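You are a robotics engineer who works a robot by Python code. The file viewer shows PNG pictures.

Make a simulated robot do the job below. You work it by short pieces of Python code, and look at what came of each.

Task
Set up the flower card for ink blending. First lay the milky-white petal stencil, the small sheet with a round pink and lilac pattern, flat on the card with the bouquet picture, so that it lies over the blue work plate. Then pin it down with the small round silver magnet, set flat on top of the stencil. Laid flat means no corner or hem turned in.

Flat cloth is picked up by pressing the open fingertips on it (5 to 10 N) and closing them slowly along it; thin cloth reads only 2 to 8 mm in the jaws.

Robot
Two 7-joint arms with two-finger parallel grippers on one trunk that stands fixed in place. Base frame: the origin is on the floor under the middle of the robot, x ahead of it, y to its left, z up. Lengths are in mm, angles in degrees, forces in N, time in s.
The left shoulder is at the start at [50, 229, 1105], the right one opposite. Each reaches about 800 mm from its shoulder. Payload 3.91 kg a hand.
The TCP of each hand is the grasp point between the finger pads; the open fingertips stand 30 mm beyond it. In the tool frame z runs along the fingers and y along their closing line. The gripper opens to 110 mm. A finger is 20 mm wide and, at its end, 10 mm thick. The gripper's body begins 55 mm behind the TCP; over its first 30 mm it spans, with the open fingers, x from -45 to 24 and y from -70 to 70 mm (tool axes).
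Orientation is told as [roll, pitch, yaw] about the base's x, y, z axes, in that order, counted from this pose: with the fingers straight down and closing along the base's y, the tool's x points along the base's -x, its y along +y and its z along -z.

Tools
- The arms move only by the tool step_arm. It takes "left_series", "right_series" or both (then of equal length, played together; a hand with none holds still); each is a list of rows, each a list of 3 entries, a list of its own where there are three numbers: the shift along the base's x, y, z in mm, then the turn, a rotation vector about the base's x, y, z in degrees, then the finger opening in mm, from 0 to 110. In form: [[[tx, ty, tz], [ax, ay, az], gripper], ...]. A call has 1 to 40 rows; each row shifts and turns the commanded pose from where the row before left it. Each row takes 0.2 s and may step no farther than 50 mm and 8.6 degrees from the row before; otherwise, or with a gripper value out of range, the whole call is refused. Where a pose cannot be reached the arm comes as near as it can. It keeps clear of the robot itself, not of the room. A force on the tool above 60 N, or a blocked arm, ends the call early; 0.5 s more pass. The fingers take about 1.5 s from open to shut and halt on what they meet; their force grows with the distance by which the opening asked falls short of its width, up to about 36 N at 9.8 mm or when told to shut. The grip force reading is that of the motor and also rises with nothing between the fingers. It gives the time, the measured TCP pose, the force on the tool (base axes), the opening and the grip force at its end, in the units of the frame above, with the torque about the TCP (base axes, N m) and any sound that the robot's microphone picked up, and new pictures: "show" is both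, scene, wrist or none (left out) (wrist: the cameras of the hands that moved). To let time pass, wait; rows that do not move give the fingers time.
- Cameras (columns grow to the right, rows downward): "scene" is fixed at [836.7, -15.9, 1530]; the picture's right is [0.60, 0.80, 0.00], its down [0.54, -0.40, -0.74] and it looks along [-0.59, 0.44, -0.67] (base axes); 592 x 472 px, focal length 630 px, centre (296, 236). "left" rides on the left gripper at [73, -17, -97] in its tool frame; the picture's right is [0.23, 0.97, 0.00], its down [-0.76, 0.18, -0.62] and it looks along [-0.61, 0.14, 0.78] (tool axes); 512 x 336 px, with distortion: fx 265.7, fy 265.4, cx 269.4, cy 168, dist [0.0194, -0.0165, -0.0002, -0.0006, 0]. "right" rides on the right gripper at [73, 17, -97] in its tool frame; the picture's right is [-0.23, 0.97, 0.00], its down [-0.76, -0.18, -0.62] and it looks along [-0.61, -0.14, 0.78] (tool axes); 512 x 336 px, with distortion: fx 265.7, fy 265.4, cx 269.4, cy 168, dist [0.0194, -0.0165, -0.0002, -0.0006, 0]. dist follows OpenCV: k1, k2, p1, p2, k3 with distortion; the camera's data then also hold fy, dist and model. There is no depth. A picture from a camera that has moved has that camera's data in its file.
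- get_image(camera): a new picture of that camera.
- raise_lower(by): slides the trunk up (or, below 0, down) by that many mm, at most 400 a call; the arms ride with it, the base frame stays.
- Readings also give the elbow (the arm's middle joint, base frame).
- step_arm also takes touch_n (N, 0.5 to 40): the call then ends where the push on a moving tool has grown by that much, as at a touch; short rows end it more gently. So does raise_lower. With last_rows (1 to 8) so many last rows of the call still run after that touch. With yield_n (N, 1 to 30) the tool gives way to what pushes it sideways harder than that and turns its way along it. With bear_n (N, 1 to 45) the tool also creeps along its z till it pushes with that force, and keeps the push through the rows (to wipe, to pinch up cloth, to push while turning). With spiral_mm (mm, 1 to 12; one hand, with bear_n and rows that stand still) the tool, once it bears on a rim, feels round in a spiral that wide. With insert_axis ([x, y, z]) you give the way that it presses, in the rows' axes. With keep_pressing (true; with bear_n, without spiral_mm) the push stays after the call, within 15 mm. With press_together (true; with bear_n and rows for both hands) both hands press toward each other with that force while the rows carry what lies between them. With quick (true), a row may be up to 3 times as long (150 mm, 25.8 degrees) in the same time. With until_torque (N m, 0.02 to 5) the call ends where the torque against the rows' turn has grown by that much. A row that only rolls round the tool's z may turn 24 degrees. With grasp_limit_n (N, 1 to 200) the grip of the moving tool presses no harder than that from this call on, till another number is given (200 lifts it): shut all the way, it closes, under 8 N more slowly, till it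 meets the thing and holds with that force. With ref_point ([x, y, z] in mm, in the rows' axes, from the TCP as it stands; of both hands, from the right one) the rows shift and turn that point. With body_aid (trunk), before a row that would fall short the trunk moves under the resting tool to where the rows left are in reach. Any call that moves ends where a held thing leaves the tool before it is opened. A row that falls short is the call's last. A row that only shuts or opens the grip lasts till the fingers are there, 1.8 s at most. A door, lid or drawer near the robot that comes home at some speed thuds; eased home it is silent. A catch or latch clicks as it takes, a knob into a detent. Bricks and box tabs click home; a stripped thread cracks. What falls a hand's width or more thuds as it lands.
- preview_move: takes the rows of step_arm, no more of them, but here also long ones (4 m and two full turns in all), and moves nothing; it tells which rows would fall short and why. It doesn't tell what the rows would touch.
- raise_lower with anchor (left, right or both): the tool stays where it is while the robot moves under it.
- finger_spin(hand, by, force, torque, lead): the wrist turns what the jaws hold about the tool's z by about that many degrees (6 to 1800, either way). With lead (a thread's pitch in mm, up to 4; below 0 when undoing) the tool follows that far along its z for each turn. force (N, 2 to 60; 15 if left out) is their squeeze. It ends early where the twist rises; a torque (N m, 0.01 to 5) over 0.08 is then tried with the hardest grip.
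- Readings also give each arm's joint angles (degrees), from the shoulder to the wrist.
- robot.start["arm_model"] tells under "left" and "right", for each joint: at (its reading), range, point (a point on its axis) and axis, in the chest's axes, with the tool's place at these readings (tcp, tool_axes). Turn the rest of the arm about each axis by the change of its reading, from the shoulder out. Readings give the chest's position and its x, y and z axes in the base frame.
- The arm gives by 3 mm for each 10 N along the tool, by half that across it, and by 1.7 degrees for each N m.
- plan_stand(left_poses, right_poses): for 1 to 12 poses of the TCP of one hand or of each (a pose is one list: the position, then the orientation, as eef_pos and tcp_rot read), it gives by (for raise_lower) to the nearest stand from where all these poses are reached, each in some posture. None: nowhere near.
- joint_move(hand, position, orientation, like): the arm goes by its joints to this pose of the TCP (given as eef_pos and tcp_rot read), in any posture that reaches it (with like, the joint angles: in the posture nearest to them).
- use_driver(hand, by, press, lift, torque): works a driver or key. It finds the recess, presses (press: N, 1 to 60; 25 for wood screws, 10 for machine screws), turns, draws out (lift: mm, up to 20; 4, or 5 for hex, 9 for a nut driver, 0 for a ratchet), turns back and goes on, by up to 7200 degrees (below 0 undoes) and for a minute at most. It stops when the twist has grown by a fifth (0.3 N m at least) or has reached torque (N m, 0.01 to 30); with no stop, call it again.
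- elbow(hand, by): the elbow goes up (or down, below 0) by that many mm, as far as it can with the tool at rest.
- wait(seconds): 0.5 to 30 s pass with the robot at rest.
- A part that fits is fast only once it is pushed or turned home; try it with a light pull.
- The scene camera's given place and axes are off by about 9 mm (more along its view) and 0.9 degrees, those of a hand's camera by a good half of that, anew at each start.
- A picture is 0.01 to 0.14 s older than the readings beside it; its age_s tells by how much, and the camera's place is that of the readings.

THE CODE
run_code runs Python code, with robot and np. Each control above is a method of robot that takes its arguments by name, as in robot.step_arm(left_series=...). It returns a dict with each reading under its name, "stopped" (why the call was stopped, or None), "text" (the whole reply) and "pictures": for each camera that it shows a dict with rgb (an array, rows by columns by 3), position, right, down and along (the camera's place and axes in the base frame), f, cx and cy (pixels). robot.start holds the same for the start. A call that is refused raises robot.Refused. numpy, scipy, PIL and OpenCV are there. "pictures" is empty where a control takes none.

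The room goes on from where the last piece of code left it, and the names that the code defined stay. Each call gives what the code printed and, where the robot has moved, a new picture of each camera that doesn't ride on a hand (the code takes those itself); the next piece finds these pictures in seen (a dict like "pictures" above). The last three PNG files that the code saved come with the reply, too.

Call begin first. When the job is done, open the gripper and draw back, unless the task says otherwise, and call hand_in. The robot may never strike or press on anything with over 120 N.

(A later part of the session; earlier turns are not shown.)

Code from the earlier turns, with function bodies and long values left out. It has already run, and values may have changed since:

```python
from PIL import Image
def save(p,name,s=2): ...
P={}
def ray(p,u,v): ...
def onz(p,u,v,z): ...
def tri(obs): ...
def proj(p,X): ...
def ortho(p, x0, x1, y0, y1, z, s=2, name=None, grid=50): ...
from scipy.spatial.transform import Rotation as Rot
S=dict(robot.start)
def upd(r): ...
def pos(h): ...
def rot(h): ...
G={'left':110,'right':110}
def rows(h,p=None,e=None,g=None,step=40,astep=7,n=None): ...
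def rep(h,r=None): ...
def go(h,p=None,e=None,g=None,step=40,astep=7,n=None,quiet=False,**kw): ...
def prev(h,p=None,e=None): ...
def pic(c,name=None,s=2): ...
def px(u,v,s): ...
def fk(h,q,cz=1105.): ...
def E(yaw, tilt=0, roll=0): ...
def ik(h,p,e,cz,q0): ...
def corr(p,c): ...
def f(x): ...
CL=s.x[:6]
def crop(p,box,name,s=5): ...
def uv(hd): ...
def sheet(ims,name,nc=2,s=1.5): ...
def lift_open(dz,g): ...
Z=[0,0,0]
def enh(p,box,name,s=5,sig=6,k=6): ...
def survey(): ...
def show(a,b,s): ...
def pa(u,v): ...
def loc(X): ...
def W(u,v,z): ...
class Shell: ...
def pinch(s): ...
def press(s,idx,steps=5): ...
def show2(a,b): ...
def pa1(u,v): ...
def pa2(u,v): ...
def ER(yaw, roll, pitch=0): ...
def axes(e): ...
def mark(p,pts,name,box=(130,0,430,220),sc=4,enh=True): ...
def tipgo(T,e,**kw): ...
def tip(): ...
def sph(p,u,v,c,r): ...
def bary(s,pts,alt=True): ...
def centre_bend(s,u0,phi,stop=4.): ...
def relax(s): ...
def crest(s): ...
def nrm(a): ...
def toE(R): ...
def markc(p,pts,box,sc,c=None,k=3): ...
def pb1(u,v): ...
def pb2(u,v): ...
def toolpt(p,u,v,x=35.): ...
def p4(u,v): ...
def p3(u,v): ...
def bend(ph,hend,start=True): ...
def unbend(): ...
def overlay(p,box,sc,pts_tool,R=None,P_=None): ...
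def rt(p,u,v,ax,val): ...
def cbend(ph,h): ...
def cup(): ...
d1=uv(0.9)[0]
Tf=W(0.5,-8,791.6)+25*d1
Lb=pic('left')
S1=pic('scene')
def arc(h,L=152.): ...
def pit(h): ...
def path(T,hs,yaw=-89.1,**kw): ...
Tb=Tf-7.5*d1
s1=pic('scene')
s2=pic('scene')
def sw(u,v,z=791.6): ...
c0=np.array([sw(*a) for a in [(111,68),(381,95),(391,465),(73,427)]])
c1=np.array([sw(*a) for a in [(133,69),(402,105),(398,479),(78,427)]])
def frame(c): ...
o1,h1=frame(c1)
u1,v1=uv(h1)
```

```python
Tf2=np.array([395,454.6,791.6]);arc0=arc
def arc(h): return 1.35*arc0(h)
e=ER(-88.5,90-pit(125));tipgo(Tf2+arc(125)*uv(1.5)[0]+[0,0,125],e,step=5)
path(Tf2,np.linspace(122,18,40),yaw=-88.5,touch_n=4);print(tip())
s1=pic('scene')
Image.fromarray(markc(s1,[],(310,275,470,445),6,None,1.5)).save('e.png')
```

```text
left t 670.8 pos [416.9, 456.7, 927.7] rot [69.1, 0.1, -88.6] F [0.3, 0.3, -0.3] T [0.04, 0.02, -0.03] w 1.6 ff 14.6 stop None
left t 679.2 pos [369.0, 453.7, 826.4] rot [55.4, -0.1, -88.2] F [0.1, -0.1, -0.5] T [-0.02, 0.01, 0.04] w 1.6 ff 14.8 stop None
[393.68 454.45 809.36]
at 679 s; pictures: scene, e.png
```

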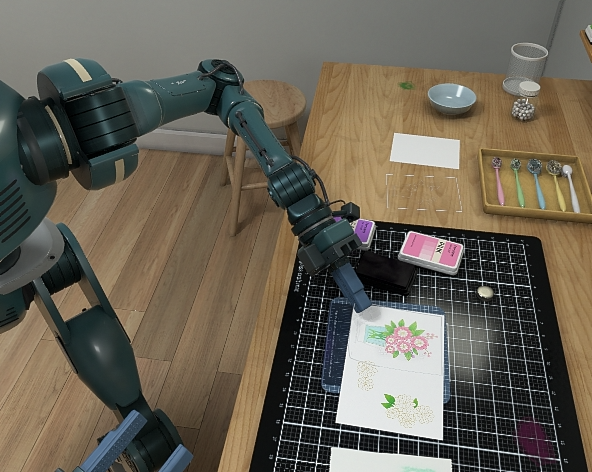

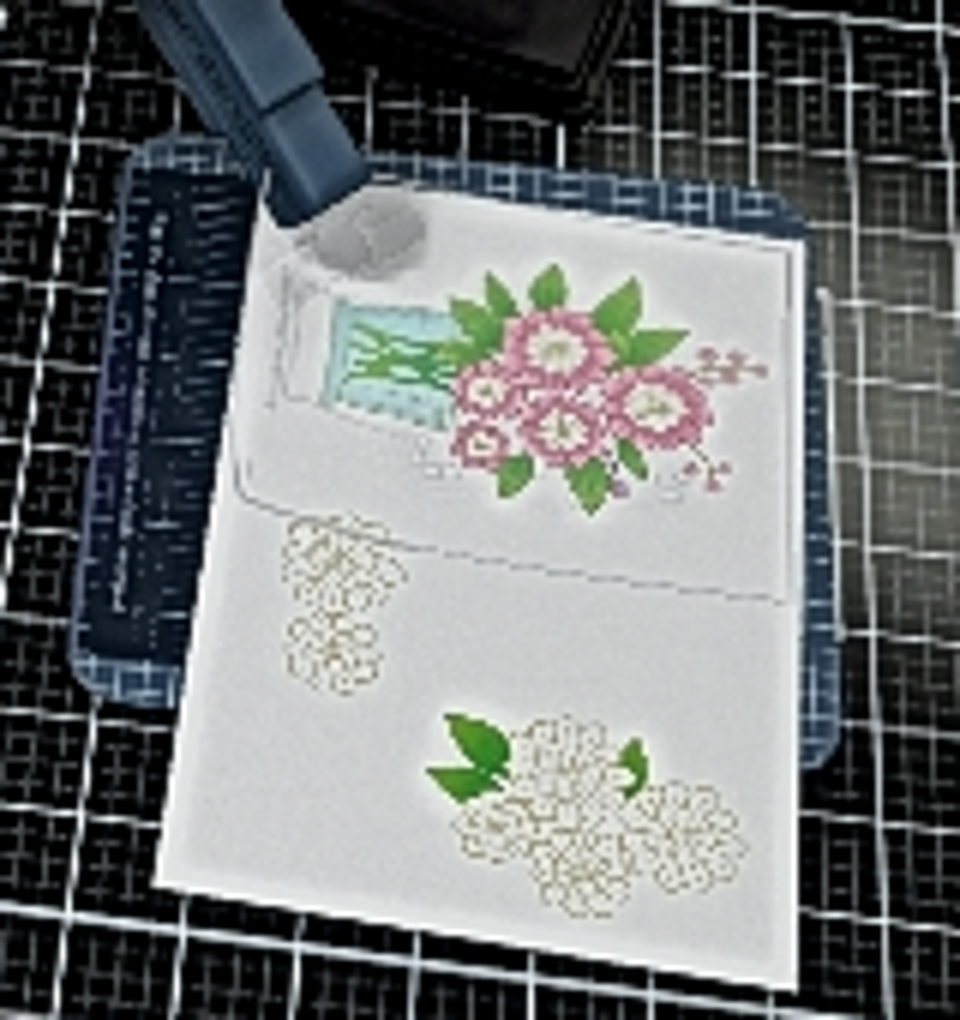

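```python
T0_=tip()
tipgo(T0_+2.0*uv(43.5)[0],ER(-88.5,55),n=4)
r=upd(robot.step_arm(left_series=[[Z,Z,w] for w in (4,8,12,12)]));G['left']=12;rep('left')
sc=[markc(pic('scene'),[],(320,280,460,390),5,None,1.5)]
dd=uv(1.5)[0]
tipgo(T0_-10*dd+[0,0,-2],ER(-88.5,44),step=1.5,astep=1,touch_n=3)
sc.append(markc(pic('scene'),[],(320,280,460,390),5,None,1.5))
sheet(sc,'seq.png',2,1)
```

```text
left t 680.2 pos [371.0, 453.5, 825.4] rot [54.7, -0.2, -88.7] F [0.6, -0.8, -0.3] T [-0.02, -0.01, -0.01] w 1.6 ff 14.6 stop None
left t 681.3 pos [370.9, 453.7, 825.9] rot [54.7, -0.2, -88.7] F [-0.5, -0.6, 0.4] T [0.01, -0.03, 0.01] w 12.7 ff 0.2 stop None
left t 684.0 pos [363.6, 454.9, 827.3] rot [44.2, 0.1, -88.5] F [-0.2, 0.0, -0.3] T [-0.03, 0.01, -0.01] w 12.7 ff 0.0 stop None
at 684 s; pictures: scene, seq.png
```

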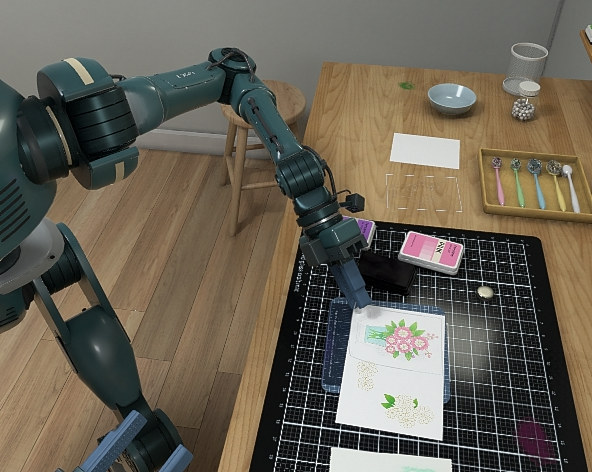

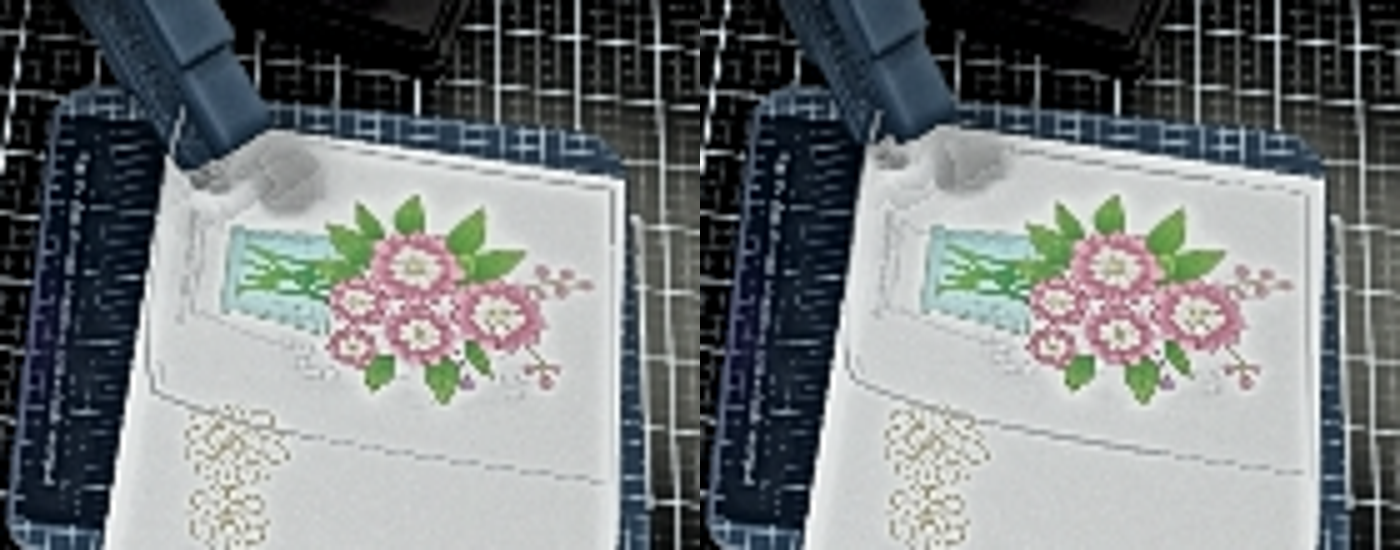

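```python
tipgo(T0_-18*dd+[0,0,-2],ER(-88.5,32),step=1.5,astep=1,touch_n=3)
tipgo(T0_-38*dd+[0,0,0],ER(-88.5,30),step=2,astep=1,touch_n=3)
s1=pic('scene')
go('left',pos('left')+[-10,0,60],step=6)
go('left',[400,440,890],ER(-30,0),step=8,astep=5)
go('left',[418.4,434.4,880],E(46,0),step=10,astep=6)
B1,B2,BS=survey();show(B1,B2,BS)
```

```text
left t 686.9 pos [359.9, 452.3, 833.5] rot [32.2, 0.0, -88.6] F [-0.2, 1.1, 0.5] T [-0.01, 0.0, 0.0] w 12.7 ff 0.1 stop None
left t 689.3 pos [340.8, 453.9, 837.3] rot [29.7, 0.0, -88.4] F [0.6, 0.7, -0.8] T [0.01, 0.0, 0.0] w 12.7 ff 0.0 stop None
left t 691.8 pos [330.7, 454.3, 897.9] rot [29.8, 0.1, -88.5] F [-0.5, 0.4, 0.1] T [0.02, -0.01, -0.01] w 12.7 ff 0.1 stop None
left t 695.0 pos [400.5, 439.6, 887.8] rot [-0.3, 0.2, -29.6] F [0.7, 0.5, 1.0] T [0.01, -0.03, -0.02] w 12.7 ff 0.0 stop None
left t 698.0 pos [418.7, 435.6, 880.0] rot [0.3, 0.0, 45.9] F [0.0, 0.4, -0.2] T [-0.01, -0.02, 0.0] w 12.7 ff 0.1 stop None
at 702 s; pictures: scene, e1.png, e2.png, e3.png
```

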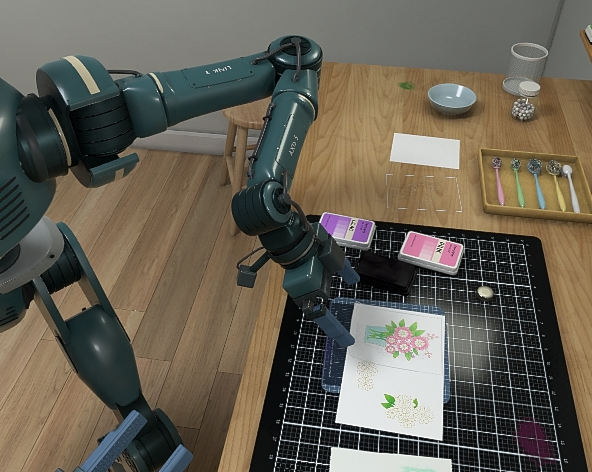

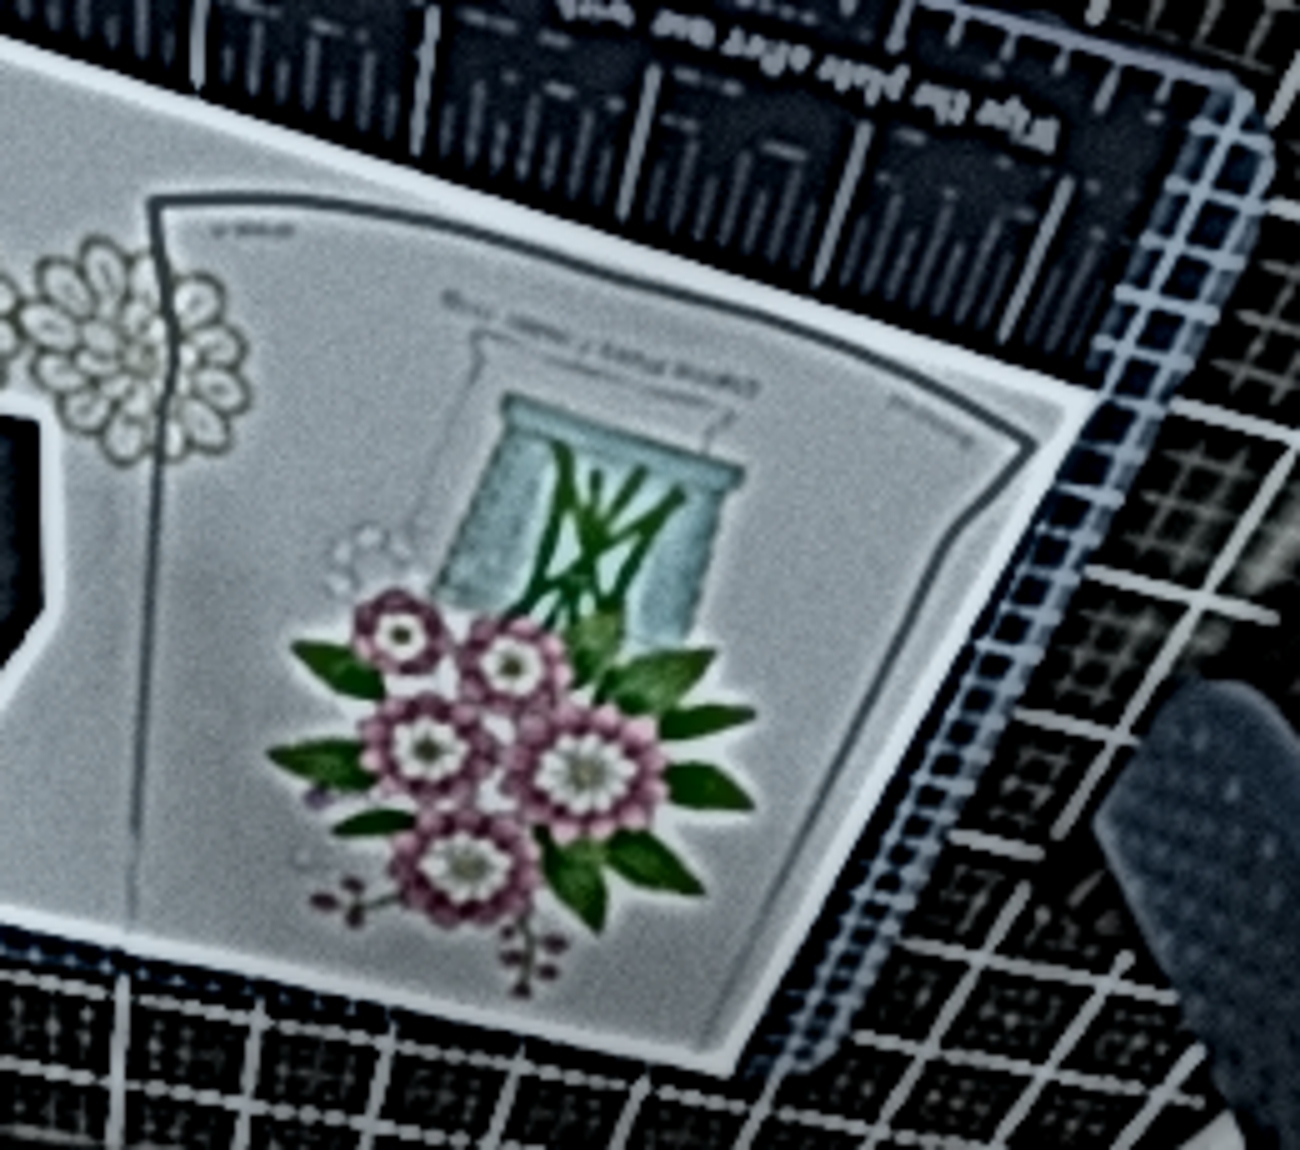

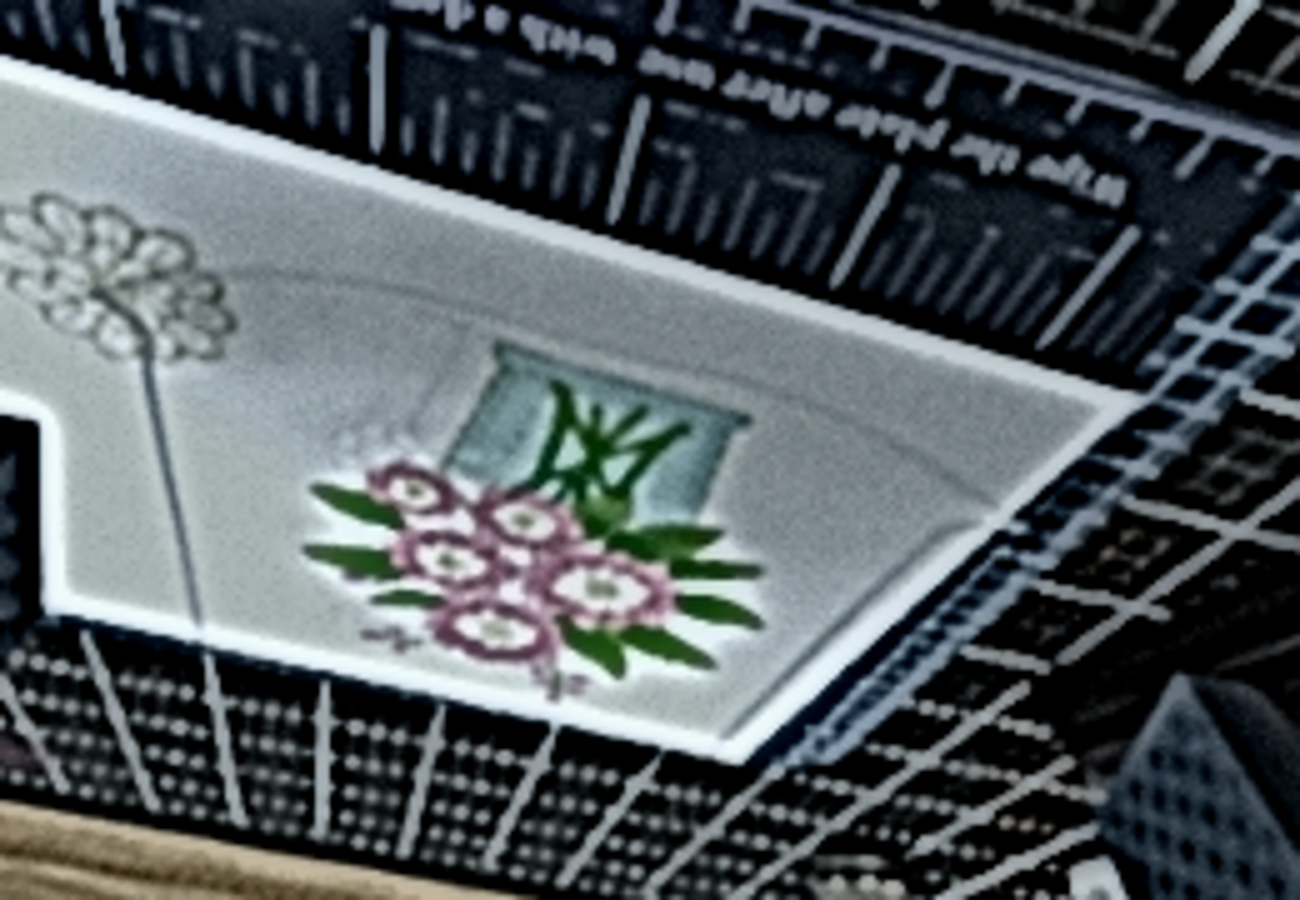

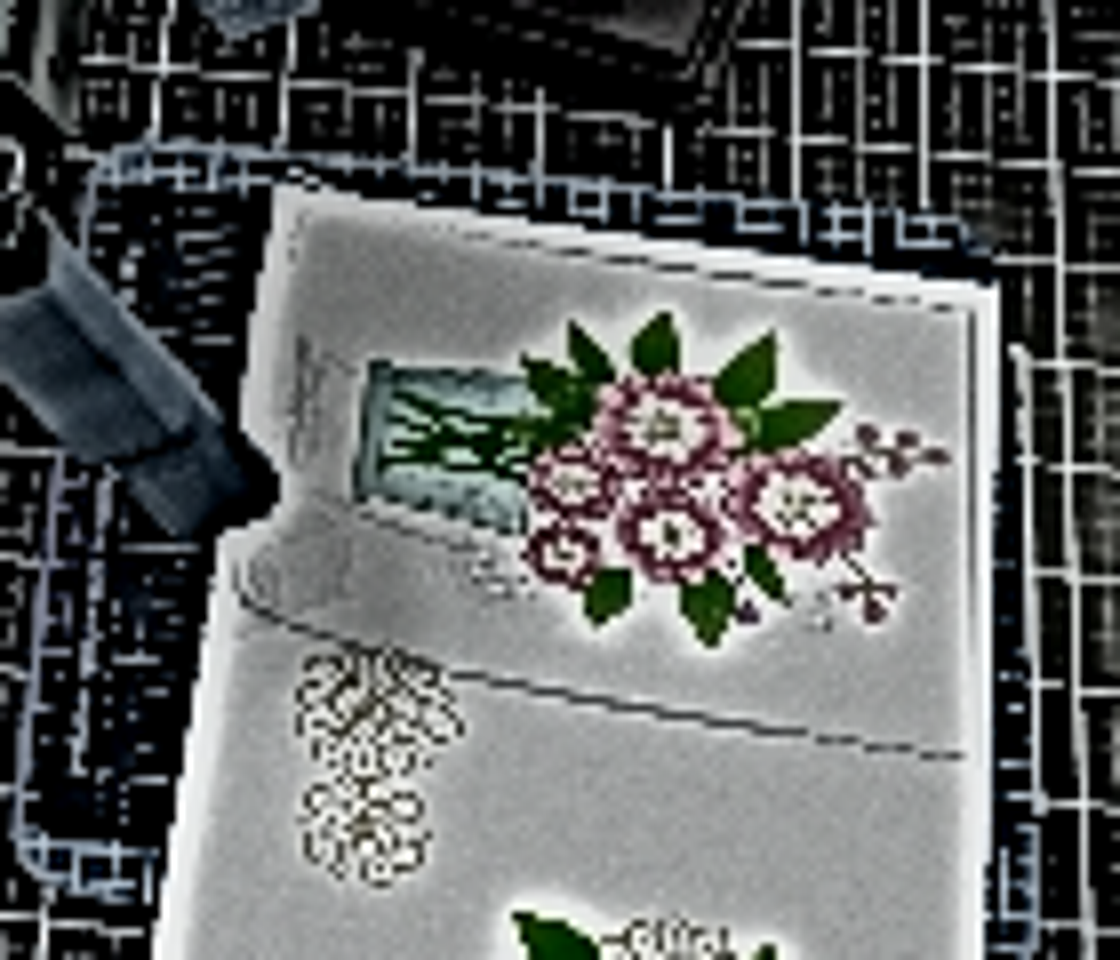

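```python
C1,C2=corr(B1,CL),corr(B2,CL)
Q={}
for nme,a,b in [('NR',(153,205),(97,290)),('kinkR',(175,340),(147,340)),('NL',(1033,445),(1012,512)),('kinkL',(955,535),(945,533)),('cardNL',(1103,400),(1147,398)),('cardFL',(733,1075),(738,763)),('FL',(700,1045),(718,738))]:
    X,e=tri([(C1,*pa(*a)),(C2,*pa(*b))]);print(nme,X,loc(X),np.round(e,1));Q[nme]=X
for a in [(300,200),(470,232),(620,278),(780,320),(900,370)]:
    o,d=ray(C1,*pa(*a))
    print(a,[(z,tuple(np.round((proj(C2,o+d*(z-o[2])/d[2])[0]-[150,0]+.5)*5).astype(int).tolist())) for z in (795,800,805,810)])
```

```text
NR [446.37 382.75 808.67] [  14.88 -115.59   17.07] [1. 1.]
kinkR [456.93 395.67 802.06] [  31.52 -114.18   10.46] [1. 1.]
NL [372.83 456.29 807.3 ] [ 16.52 -11.6   15.7 ] [0.1 0.1]
kinkL [384.9  466.   801.91] [ 31.9  -13.52  10.31] [0.5 0.5]
cardNL [360.74 464.65 789.05] [14.11  2.89 -2.55] [0.8 0.8]
cardFL [463.1  558.04 790.45] [152.41  -5.62  -1.15] [0.2 0.2]
FL [465.94 551.63 786.67] [149.79 -12.12  -4.93] [0.9 0.9]
(300, 200) [(795, (236, 207)), (800, (233, 238)), (805, (229, 270)), (810, (225, 304))]
(470, 232) [(795, (423, 246)), (800, (417, 276)), (805, (411, 308)), (810, (405, 340))]
(620, 278) [(795, (589, 293)), (800, (582, 322)), (805, (574, 353)), (810, (566, 384))]
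(780, 320) [(795, (766, 338)), (800, (756, 366)), (805, (747, 396)), (810, (737, 426))]
(900, 370) [(795, (897, 385)), (800, (886, 412)), (805, (876, 440)), (810, (864, 468))]
at 702 s; pictures: none, as the robot has not moved
```

```python
O=np.array([360.5,463.5,791.6]);uc,vc=uv(42.9)
go('left',W(13,-64,870),E(43.5,0),g=76,step=15,astep=6)
go('left',W(13,-64,846),E(43.5,0),n=8)
r=upd(robot.step_arm(left_series=[[[0,0,-.8],Z,76]]*23,touch_n=5));rep('left')
r=upd(robot.step_arm(left_series=[[[0,0,-.3],Z,76]]*30,touch_n=4));rep('left')
r=upd(robot.step_arm(left_series=[[Z,Z,76]]*6,bear_n=12));rep('left')
s1=pic('scene');l1=pic('left')
r=upd(robot.step_arm(left_series=[[[0,0,1.2],Z,76]]*22));rep('left')
B1,B2,BS=survey();show2(B1,B2)
Image.fromarray(np.hstack([markc(l1,[],(130,30,430,230),3,CL),markc(s1,[],(320,280,470,400),5)])).save('p.png')
```

```text
left t 704.1 pos [414.4, 425.3, 871.0] rot [0.0, 0.0, 43.1] F [-0.5, -0.1, -0.2] T [-0.02, 0.0, 0.0] w 79.3 ff 0.1 stop None
left t 706.1 pos [413.7, 426.0, 845.5] rot [0.0, 0.0, 43.6] F [-0.1, 0.0, 0.4] T [-0.01, 0.01, -0.01] w 76.3 ff 0.1 stop None
left t 711.1 pos [413.5, 428.3, 827.6] rot [-0.1, 0.0, 43.6] F [-0.3, -0.5, -0.7] T [-0.02, 0.01, -0.01] w 76.3 ff 0.1 stop None
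left t 717.0 pos [413.3, 424.6, 822.9] rot [-0.1, 0.0, 43.6] F [-0.8, -0.2, 0.8] T [-0.02, -0.01, 0.04] w 76.1 ff 0.1 stop stopped in row 27 (left hand): the force on the tool changed by as much as was asked; the commanded pose now lies on the row's line, as far along as the tool got
left t 718.3 pos [414.3, 424.6, 821.0] rot [0.1, -0.1, 43.6] F [-1.4, 1.1, 11.1] T [0.11, 0.11, 0.02] w 76.2 ff 0.0 stop None
left t 722.9 pos [413.2, 426.2, 843.2] rot [0.0, 0.0, 43.6] F [1.2, -0.4, 0.5] T [0.0, 0.0, -0.03] w 76.2 ff 0.0 stop None
at 728 s; pictures: scene, e.png, p.png
```

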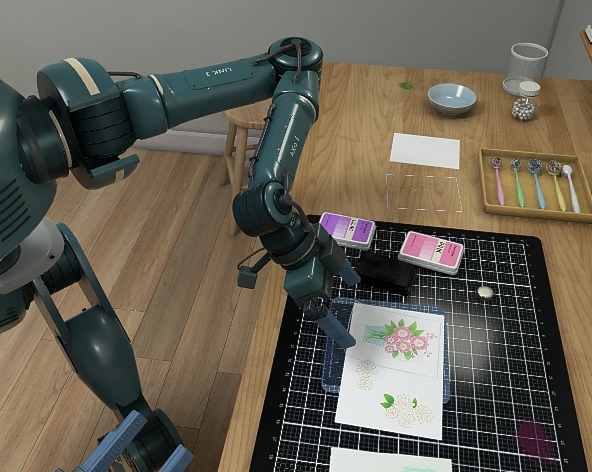

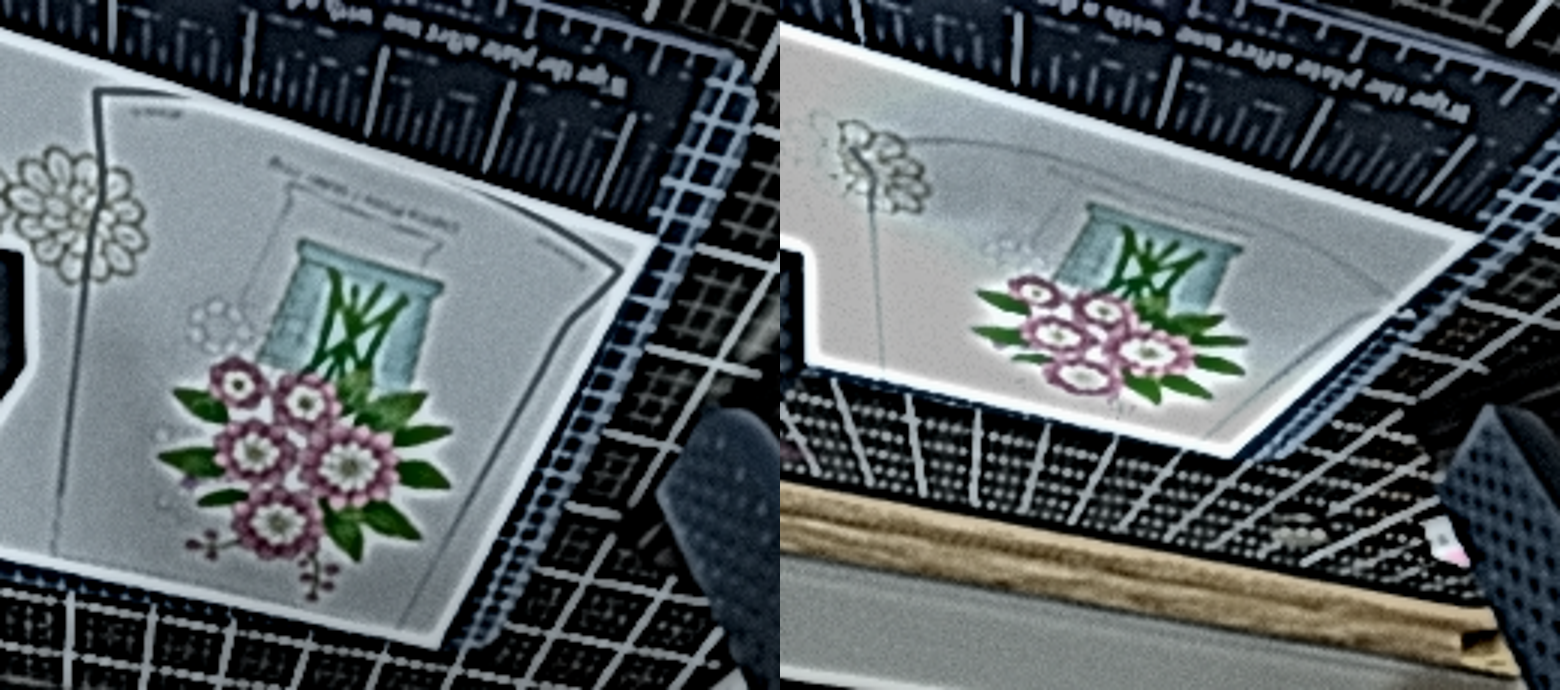

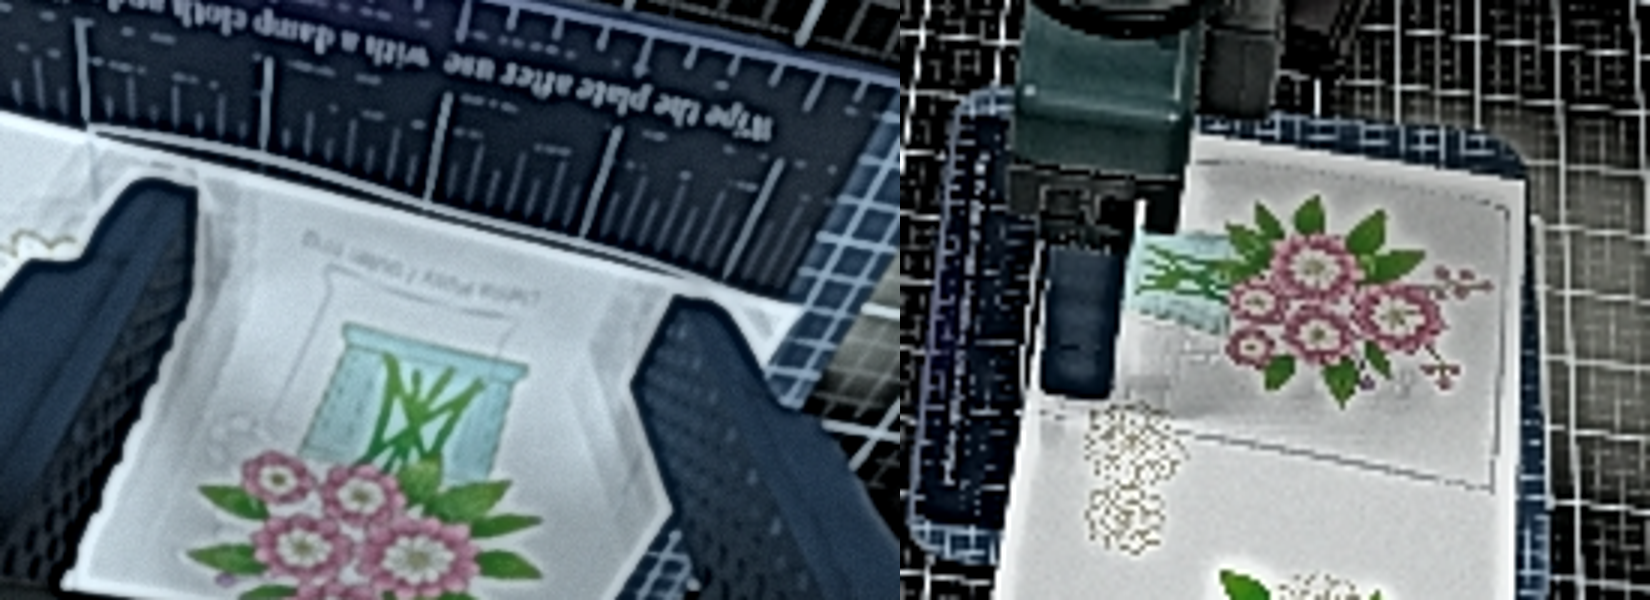

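```python
import inspect
rep('left'); rep('right')
a=pic('left','a.png',2); b=pic('scene','b.png',2)
```

```text
left t 728.0 pos [392.1, 405.8, 861.3] rot [0.2, -35.1, 46.1] F [0.4, 0.2, 0.5] T [0.03, -0.02, 0.04] w 109.9 ff 0.0 stop None
right t 728.0 pos [498.6, 59.9, 950.0] rot [155.3, 73.6, 81.0] F [-1.3, 0.1, 1.1] T [0.01, 0.0, -0.01] w 60.1 ff 0.1 stop None
at 728 s; pictures: a.png, b.png
```

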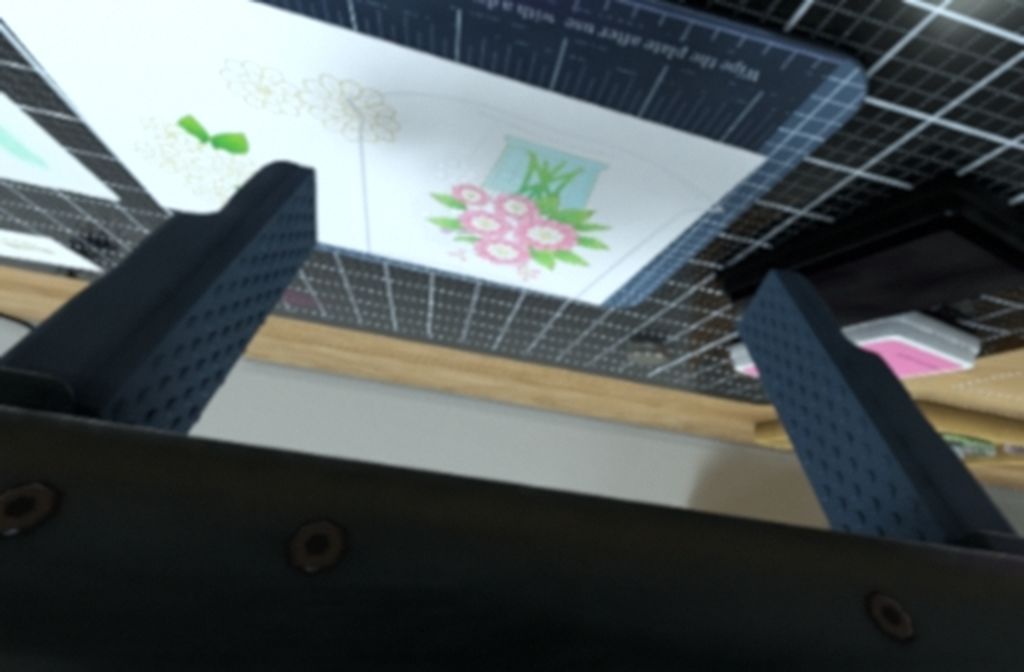

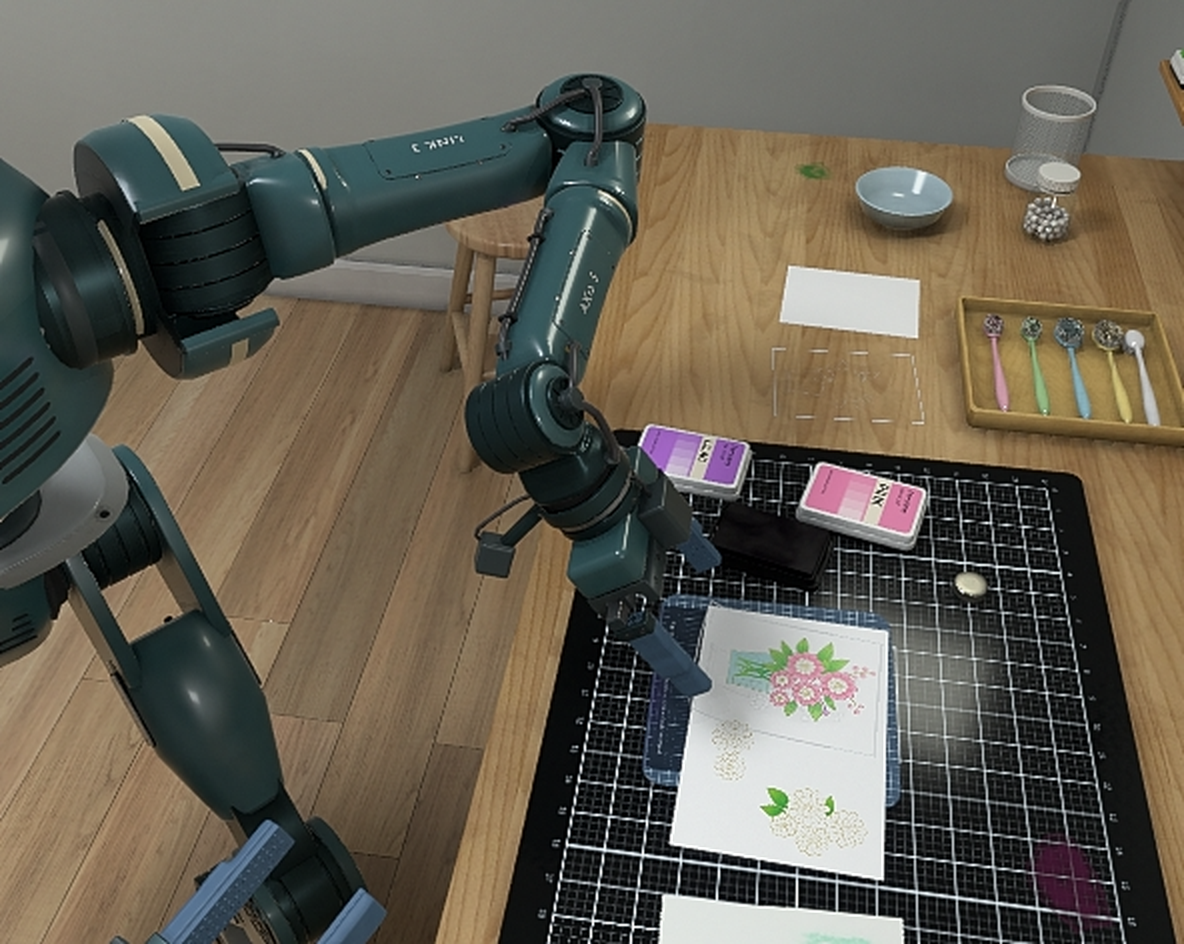

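```python
save(P['scene'],'a.png',2)
crop(P['scene'],(300,150,592,472),'b.png',4)
crop(b,(300,150,592,472),'c.png',4)
```

```text
at 728 s; pictures: a.png, b.png, c.png
```

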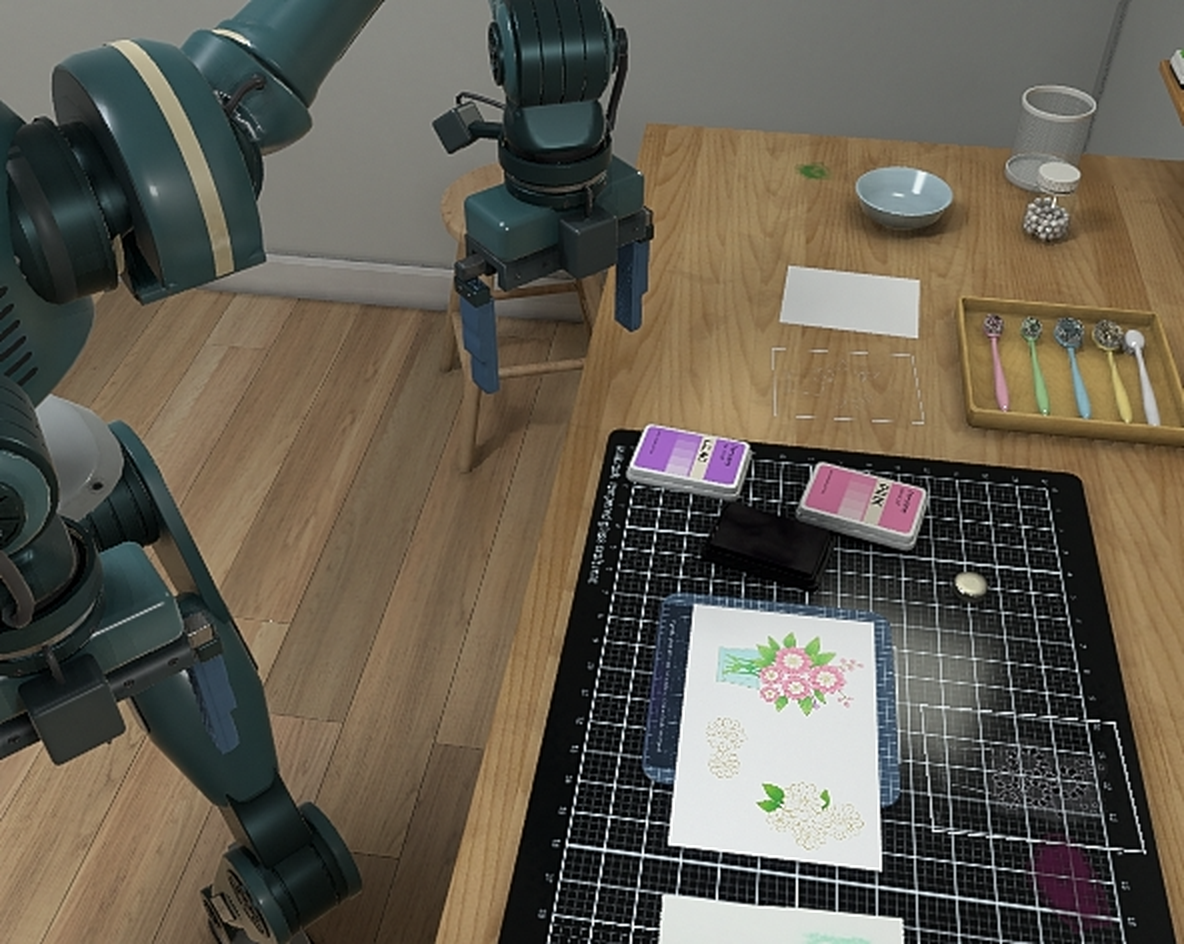

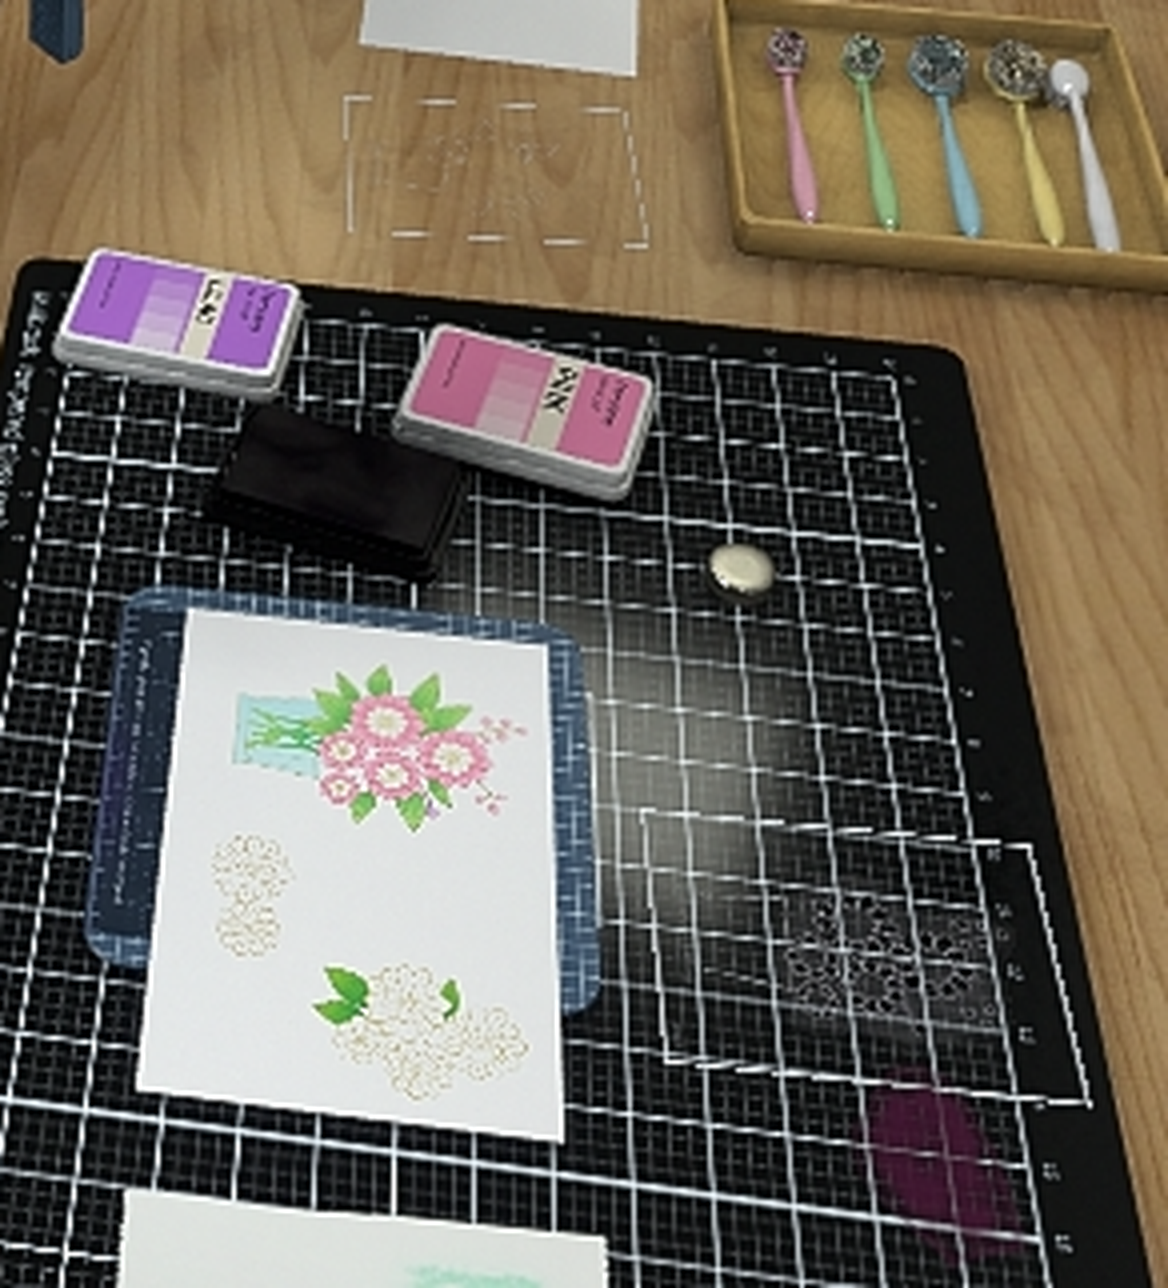

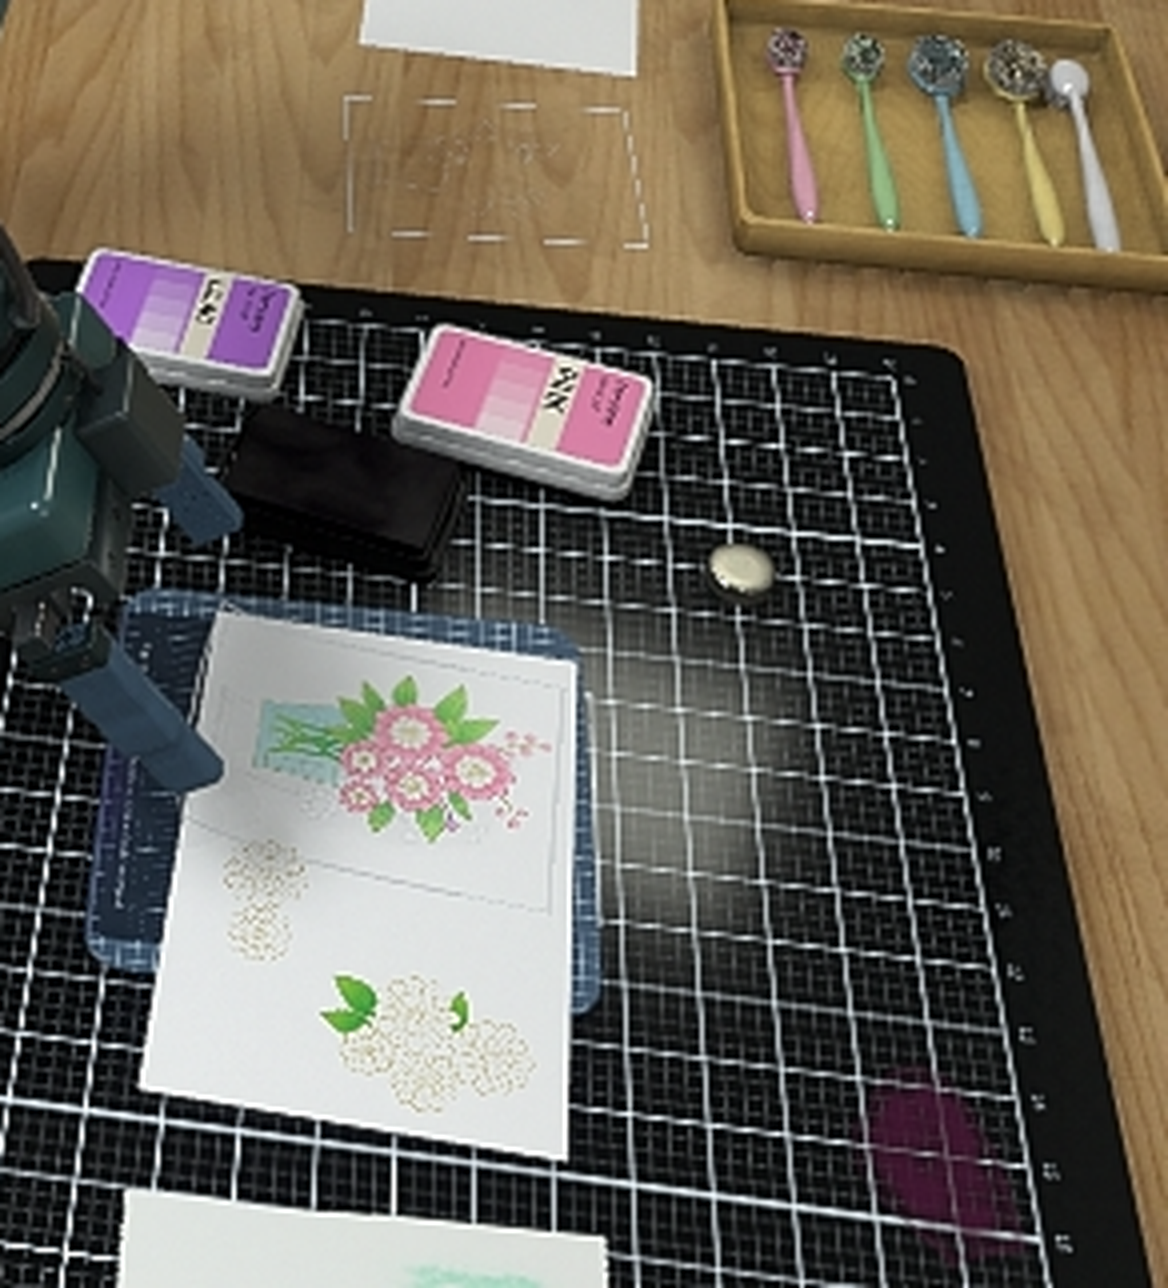

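```python
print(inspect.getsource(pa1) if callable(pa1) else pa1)
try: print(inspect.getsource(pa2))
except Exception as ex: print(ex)
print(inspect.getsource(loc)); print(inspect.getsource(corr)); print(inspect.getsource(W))
show(B1,B2,BS)
```

```text
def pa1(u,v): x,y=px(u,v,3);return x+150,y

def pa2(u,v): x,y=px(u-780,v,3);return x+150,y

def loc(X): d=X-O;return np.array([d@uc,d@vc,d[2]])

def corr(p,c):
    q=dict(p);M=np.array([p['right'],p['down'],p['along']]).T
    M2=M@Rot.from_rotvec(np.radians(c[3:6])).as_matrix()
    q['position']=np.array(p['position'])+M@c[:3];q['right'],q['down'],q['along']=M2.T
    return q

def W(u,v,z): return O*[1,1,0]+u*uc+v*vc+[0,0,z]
at 728 s; pictures: e1.png, e2.png, e3.png
```

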